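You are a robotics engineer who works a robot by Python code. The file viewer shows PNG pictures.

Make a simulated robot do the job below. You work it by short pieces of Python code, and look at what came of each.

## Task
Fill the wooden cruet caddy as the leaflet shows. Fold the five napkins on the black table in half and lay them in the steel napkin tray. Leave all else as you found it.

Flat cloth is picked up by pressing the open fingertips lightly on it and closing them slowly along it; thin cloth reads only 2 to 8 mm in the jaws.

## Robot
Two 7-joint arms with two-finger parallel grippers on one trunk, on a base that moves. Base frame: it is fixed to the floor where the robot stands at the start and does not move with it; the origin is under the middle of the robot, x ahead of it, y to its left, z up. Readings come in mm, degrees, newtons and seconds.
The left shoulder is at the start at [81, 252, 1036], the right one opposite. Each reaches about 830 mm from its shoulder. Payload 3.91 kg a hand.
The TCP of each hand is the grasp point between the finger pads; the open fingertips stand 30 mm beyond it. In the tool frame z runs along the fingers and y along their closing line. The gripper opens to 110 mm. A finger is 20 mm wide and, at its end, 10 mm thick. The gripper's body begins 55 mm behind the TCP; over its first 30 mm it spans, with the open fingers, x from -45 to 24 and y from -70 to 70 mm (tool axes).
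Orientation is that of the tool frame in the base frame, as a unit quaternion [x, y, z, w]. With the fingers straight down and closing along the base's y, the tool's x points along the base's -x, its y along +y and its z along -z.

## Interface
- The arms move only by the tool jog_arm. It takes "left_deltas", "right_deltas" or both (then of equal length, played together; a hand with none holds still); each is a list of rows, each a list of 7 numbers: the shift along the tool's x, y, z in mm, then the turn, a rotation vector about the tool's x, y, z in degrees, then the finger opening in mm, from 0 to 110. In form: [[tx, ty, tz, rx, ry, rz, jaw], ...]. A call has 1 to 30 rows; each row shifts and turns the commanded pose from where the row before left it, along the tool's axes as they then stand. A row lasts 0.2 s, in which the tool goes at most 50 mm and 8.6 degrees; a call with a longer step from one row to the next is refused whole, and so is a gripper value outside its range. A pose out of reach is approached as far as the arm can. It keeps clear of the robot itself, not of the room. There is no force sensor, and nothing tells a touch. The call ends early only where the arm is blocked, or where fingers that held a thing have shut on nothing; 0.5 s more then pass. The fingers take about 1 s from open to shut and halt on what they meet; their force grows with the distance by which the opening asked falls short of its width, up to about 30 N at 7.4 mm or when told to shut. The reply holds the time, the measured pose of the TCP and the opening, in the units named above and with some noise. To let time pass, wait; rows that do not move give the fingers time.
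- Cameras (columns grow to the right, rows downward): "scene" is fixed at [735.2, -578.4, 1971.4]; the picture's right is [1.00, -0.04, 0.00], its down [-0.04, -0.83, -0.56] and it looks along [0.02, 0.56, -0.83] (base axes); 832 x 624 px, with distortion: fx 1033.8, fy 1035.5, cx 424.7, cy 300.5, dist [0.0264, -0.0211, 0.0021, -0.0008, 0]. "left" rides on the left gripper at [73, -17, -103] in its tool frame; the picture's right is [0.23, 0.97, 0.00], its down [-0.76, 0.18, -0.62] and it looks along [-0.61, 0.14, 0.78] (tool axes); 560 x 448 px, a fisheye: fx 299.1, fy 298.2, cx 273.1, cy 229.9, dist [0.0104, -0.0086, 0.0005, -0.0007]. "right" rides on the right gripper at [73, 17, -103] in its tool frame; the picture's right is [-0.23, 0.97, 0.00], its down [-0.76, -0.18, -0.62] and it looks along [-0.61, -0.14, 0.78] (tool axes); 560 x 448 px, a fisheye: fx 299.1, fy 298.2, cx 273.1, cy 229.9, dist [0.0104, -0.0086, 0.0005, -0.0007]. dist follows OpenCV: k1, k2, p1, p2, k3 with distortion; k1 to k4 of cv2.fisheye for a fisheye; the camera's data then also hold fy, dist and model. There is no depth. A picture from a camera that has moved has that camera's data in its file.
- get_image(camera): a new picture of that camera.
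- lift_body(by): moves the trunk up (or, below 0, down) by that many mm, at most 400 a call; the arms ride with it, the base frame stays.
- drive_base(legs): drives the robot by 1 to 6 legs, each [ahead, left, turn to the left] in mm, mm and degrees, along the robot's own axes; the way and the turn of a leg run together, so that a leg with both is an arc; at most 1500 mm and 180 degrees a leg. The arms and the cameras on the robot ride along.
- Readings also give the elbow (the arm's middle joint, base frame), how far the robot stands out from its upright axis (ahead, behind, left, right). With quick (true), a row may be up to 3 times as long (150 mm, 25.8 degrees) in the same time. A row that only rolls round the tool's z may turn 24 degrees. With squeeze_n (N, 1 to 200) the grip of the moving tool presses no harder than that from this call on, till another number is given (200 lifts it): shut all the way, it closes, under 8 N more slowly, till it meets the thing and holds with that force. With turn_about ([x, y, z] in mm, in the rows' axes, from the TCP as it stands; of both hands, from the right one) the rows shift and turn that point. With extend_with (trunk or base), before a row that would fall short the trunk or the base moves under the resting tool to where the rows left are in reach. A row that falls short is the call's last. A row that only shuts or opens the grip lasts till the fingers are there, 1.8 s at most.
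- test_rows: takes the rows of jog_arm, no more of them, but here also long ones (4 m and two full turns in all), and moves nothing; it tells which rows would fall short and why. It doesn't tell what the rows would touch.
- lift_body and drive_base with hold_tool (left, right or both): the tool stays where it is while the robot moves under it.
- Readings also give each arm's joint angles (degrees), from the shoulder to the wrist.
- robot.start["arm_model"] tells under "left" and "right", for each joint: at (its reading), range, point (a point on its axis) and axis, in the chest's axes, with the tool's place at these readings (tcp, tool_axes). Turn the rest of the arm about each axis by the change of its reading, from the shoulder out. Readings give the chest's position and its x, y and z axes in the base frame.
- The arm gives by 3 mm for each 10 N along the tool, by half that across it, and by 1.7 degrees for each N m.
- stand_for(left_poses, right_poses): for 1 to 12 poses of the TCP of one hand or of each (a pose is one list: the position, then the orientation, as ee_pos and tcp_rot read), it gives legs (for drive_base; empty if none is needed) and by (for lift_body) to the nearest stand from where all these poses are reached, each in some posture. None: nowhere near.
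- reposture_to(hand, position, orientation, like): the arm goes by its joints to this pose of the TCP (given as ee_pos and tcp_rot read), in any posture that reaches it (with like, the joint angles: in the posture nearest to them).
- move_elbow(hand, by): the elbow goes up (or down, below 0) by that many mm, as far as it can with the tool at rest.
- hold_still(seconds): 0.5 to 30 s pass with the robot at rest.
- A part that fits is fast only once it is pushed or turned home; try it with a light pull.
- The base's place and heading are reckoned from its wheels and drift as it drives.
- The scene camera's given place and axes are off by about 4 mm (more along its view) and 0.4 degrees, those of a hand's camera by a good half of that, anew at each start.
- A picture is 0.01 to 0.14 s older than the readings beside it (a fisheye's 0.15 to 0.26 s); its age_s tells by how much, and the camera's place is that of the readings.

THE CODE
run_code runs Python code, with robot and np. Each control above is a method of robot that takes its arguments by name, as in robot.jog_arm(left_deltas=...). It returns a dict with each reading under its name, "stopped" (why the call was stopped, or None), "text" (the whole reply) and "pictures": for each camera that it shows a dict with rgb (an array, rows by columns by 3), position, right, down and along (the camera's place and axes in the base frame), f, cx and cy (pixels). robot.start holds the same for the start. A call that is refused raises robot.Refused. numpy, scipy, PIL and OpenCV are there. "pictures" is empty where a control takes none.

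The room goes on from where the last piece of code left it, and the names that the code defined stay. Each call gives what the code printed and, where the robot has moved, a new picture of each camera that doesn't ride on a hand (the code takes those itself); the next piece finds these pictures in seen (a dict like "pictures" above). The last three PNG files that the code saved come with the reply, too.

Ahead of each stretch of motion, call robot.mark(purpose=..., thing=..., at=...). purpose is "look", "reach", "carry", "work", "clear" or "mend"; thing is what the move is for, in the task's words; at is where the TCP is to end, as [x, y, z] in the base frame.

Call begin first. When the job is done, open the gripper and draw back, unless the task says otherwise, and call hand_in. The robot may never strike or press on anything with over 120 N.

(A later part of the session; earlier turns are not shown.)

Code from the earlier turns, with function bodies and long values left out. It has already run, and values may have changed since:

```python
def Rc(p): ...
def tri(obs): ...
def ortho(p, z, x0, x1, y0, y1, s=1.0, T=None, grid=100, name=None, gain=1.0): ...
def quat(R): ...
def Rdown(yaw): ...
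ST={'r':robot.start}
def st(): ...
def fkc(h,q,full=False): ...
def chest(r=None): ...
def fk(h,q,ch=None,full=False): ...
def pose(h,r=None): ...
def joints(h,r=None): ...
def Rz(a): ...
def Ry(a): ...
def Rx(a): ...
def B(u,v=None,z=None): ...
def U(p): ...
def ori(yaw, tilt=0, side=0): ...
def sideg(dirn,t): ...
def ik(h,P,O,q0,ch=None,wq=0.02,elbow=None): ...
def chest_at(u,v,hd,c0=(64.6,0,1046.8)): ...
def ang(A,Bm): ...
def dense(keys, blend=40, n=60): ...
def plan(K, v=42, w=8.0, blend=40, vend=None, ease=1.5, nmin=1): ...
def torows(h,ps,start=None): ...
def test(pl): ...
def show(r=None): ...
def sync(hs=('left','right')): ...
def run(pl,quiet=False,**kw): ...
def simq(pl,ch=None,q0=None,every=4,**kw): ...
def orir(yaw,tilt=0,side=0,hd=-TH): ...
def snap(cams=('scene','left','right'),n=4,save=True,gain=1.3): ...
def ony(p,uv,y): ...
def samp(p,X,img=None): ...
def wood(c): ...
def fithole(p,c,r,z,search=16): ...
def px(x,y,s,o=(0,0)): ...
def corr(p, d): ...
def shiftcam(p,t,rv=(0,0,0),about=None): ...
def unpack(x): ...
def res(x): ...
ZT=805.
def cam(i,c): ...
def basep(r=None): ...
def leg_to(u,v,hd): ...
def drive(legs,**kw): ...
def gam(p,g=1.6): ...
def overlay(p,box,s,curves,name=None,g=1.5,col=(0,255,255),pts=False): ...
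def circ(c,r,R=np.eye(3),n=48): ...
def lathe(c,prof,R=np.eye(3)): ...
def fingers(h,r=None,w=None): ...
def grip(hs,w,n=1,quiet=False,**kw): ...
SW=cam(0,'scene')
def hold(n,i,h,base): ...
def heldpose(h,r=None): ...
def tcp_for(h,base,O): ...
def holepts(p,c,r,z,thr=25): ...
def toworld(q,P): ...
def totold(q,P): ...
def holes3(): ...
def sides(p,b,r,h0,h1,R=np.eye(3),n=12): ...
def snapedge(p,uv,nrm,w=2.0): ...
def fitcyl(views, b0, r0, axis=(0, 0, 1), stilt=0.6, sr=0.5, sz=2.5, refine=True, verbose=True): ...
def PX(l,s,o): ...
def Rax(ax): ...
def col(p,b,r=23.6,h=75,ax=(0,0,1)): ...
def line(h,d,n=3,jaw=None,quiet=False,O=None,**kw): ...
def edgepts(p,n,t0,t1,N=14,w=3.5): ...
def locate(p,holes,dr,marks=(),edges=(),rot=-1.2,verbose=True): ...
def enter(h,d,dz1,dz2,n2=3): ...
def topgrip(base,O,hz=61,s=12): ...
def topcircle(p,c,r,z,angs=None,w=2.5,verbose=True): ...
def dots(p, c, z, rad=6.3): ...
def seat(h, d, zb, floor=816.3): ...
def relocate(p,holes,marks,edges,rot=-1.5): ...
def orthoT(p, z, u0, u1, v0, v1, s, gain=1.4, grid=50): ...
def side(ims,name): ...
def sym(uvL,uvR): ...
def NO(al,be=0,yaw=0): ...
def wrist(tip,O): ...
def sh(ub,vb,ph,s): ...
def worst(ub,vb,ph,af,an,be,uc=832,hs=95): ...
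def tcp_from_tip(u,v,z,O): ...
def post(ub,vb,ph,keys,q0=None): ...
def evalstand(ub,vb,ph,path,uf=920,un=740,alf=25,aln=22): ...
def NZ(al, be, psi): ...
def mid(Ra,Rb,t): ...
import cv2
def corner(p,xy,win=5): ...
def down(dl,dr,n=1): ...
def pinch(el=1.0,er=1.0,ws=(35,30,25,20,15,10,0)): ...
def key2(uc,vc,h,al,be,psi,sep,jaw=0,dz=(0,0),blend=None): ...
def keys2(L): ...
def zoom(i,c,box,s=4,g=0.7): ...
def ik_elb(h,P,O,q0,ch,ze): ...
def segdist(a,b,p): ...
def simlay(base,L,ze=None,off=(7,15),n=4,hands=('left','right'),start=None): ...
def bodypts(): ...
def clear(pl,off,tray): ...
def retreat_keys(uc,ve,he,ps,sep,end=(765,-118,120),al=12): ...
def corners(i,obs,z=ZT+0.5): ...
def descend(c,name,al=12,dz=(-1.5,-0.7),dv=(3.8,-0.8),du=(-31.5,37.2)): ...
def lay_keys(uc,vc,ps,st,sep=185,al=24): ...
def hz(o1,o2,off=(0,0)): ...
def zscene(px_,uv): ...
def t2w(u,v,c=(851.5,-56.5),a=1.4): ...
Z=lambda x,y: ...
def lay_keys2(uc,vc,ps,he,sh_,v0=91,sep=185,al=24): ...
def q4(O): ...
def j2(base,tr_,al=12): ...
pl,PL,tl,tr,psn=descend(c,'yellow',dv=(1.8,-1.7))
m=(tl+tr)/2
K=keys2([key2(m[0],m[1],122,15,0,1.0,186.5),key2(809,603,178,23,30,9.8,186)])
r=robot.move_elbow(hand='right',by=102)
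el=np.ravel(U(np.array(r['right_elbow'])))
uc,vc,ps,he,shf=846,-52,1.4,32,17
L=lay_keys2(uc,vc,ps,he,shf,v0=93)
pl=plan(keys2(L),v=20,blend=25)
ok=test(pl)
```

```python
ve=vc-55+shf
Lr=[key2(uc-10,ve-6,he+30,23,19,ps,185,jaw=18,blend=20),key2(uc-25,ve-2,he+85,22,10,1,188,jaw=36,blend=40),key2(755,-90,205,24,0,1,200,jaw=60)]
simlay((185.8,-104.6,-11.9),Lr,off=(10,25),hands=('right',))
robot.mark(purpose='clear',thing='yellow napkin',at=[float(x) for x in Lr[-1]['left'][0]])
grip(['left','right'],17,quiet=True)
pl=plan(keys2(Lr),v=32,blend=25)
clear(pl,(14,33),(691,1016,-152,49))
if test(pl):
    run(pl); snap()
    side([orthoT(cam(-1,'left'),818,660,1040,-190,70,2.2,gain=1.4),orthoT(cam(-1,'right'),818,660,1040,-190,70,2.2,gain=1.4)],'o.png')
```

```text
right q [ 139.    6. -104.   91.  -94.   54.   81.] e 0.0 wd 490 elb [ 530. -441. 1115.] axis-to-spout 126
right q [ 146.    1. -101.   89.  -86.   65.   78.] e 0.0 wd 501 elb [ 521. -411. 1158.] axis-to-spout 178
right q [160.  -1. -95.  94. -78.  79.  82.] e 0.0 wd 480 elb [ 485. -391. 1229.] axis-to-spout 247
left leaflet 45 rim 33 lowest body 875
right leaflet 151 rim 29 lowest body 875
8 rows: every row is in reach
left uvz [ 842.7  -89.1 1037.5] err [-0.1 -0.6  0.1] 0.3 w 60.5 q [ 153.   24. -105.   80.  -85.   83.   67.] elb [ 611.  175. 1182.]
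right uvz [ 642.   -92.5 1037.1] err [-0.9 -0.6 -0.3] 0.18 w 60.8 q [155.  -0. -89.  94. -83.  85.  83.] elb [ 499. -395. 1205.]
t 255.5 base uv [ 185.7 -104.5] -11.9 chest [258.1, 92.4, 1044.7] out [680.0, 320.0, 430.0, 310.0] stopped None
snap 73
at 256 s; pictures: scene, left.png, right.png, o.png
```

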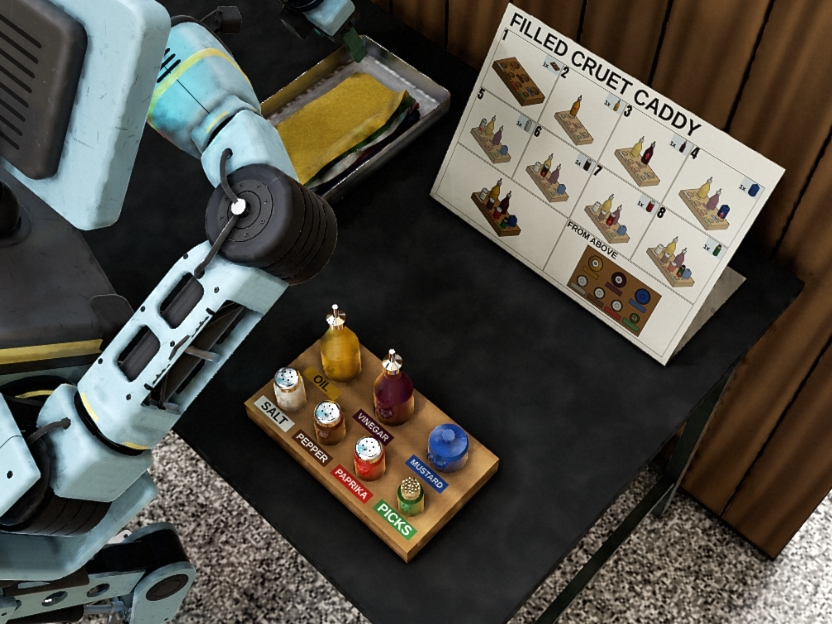

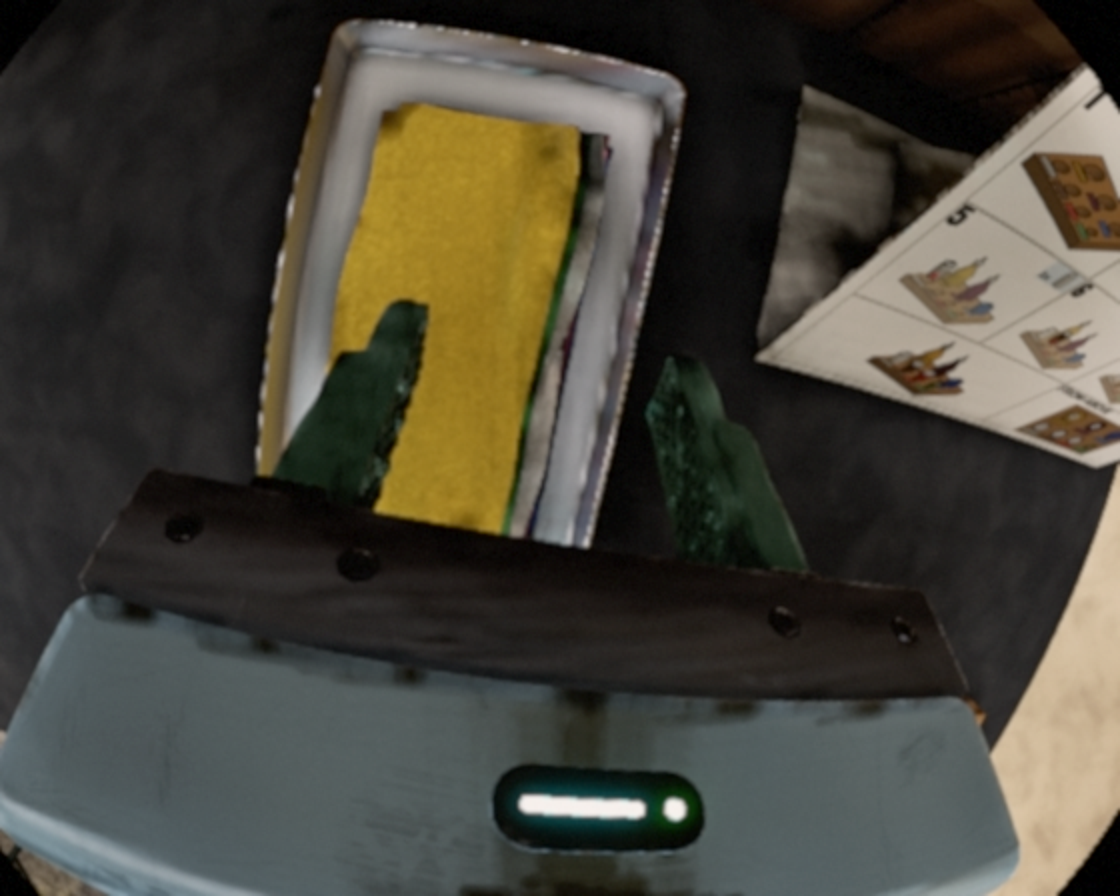

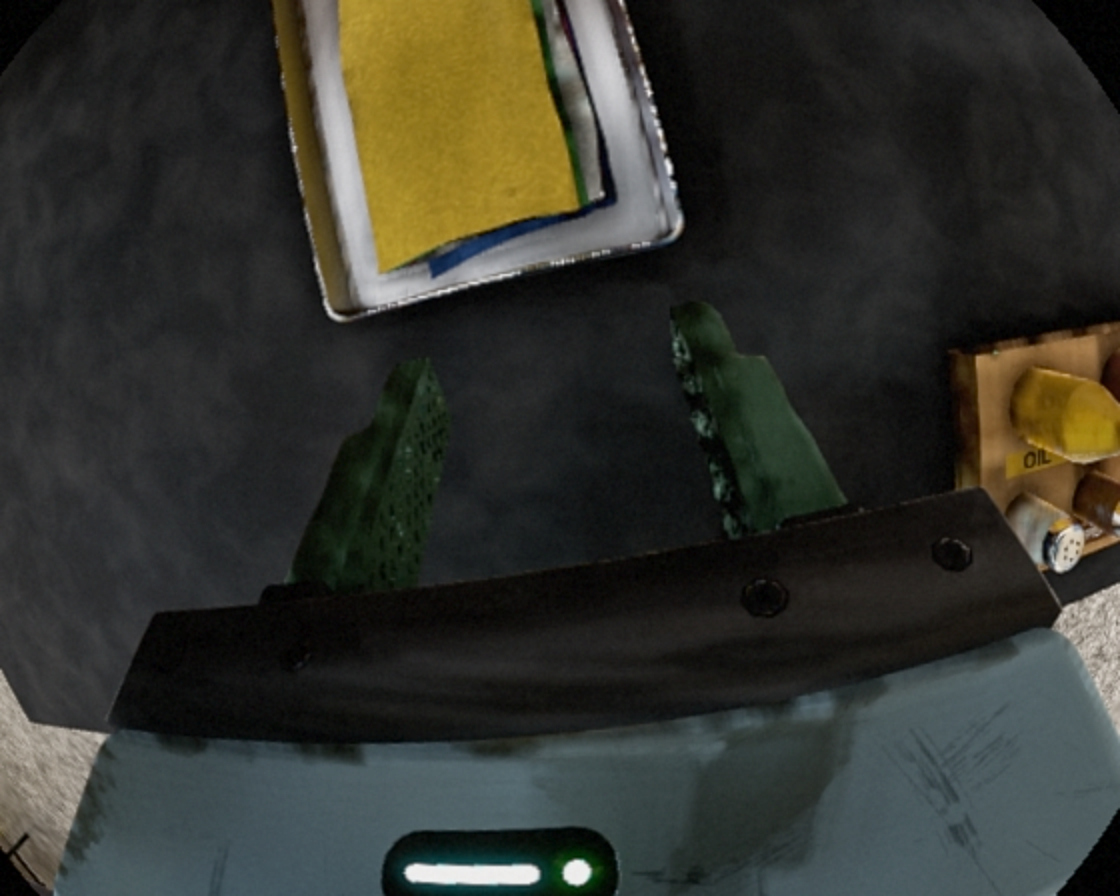

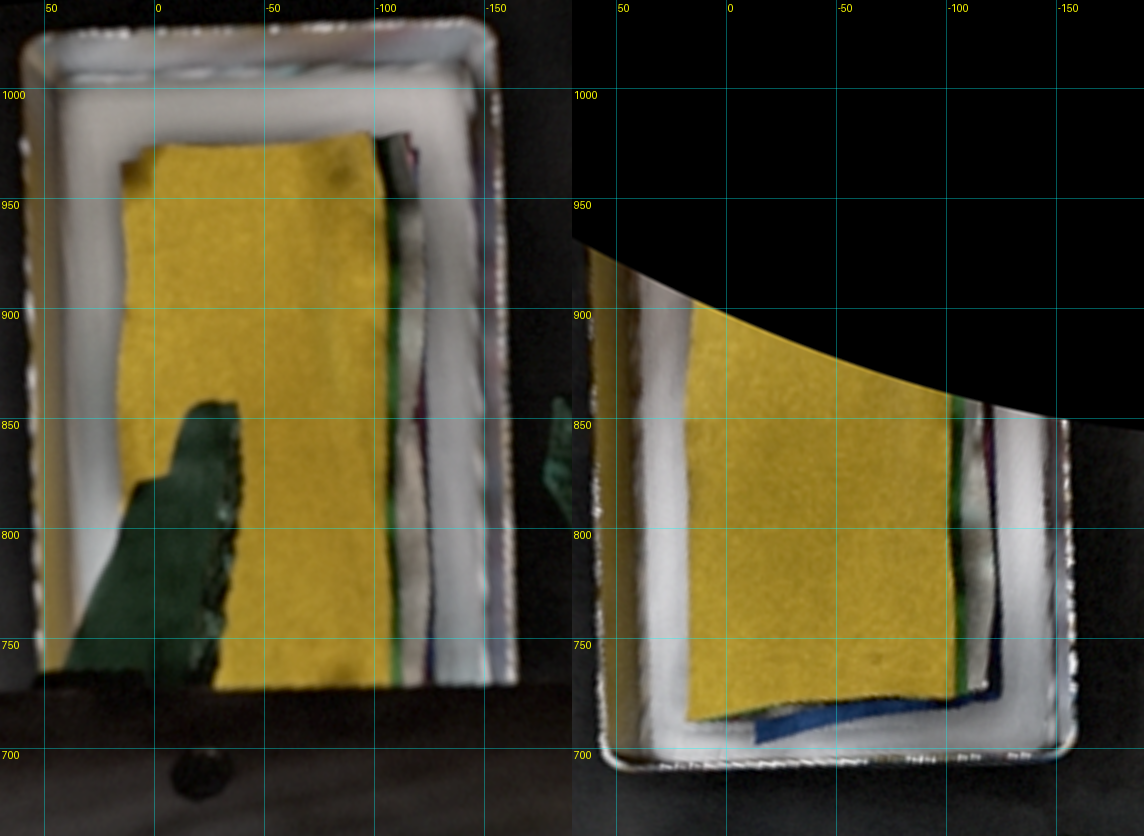

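```python
side([zoom(36,'scene',(235,295,510,570),2,0.9),zoom(73,'scene',(235,295,510,570),2,0.9),zoom(73,'scene',(540,190,720,370),3,1.0)],'z.png')
def shift(a,b,box):
    x0,y0,x1,y1=box
    A=a[y0:y1,x0:x1].astype(np.float32).mean(2); Bm=b[y0:y1,x0:x1].astype(np.float32).mean(2)
    return np.round(cv2.phaseCorrelate(A,Bm,cv2.createHanningWindow(A.shape[::-1],cv2.CV_32F))[0],2)
a=cam(36,'scene')['rgb']; b=cam(73,'scene')['rgb']; s0=SW['rgb']
for n,box in {'oil':(315,298,365,385),'vinegar':(368,345,420,430),'mustard':(422,418,474,476),'salt':(268,362,312,414),'pepper':(308,396,352,448),'paprika':(348,432,392,484),'picks':(392,472,432,520)}.items():
    print(n,shift(a,b,box))
for n,box in {'tray far corner':(420,70,460,125),'leaflet':(560,60,700,200),'caddy corner':(465,435,510,490)}.items():
    print(n,'since start',shift(s0,b,box))
```

```text
oil [-0.4 -0.1]
vinegar [-0.1  0.1]
mustard [ 0.  -0.1]
salt [0.6 0.1]
pepper [0.8 0.4]
paprika [0.5 0. ]
picks [-0.  -0.2]
tray far corner since start [-0.1 -0.4]
leaflet since start [ 0. -0.]
caddy corner since start [ 0.5 -0.1]
at 256 s; pictures: z.png
```

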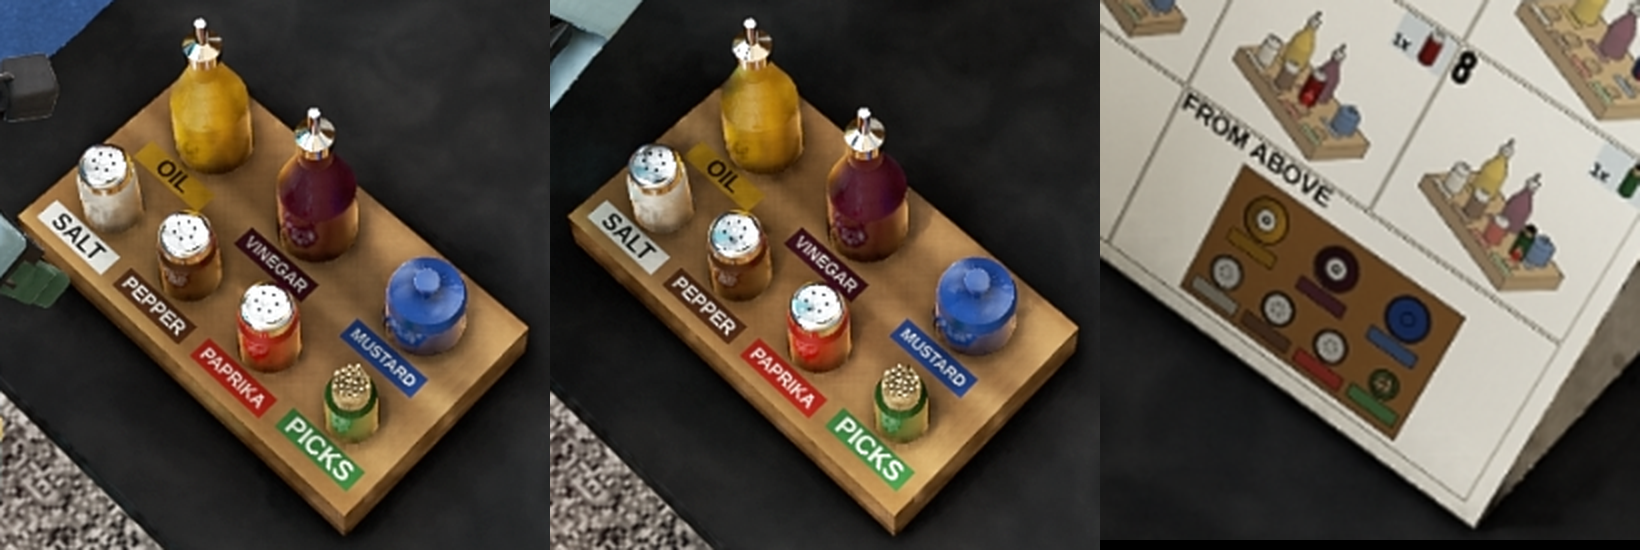

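Request:
hand_in()

```text
Handed in.
```

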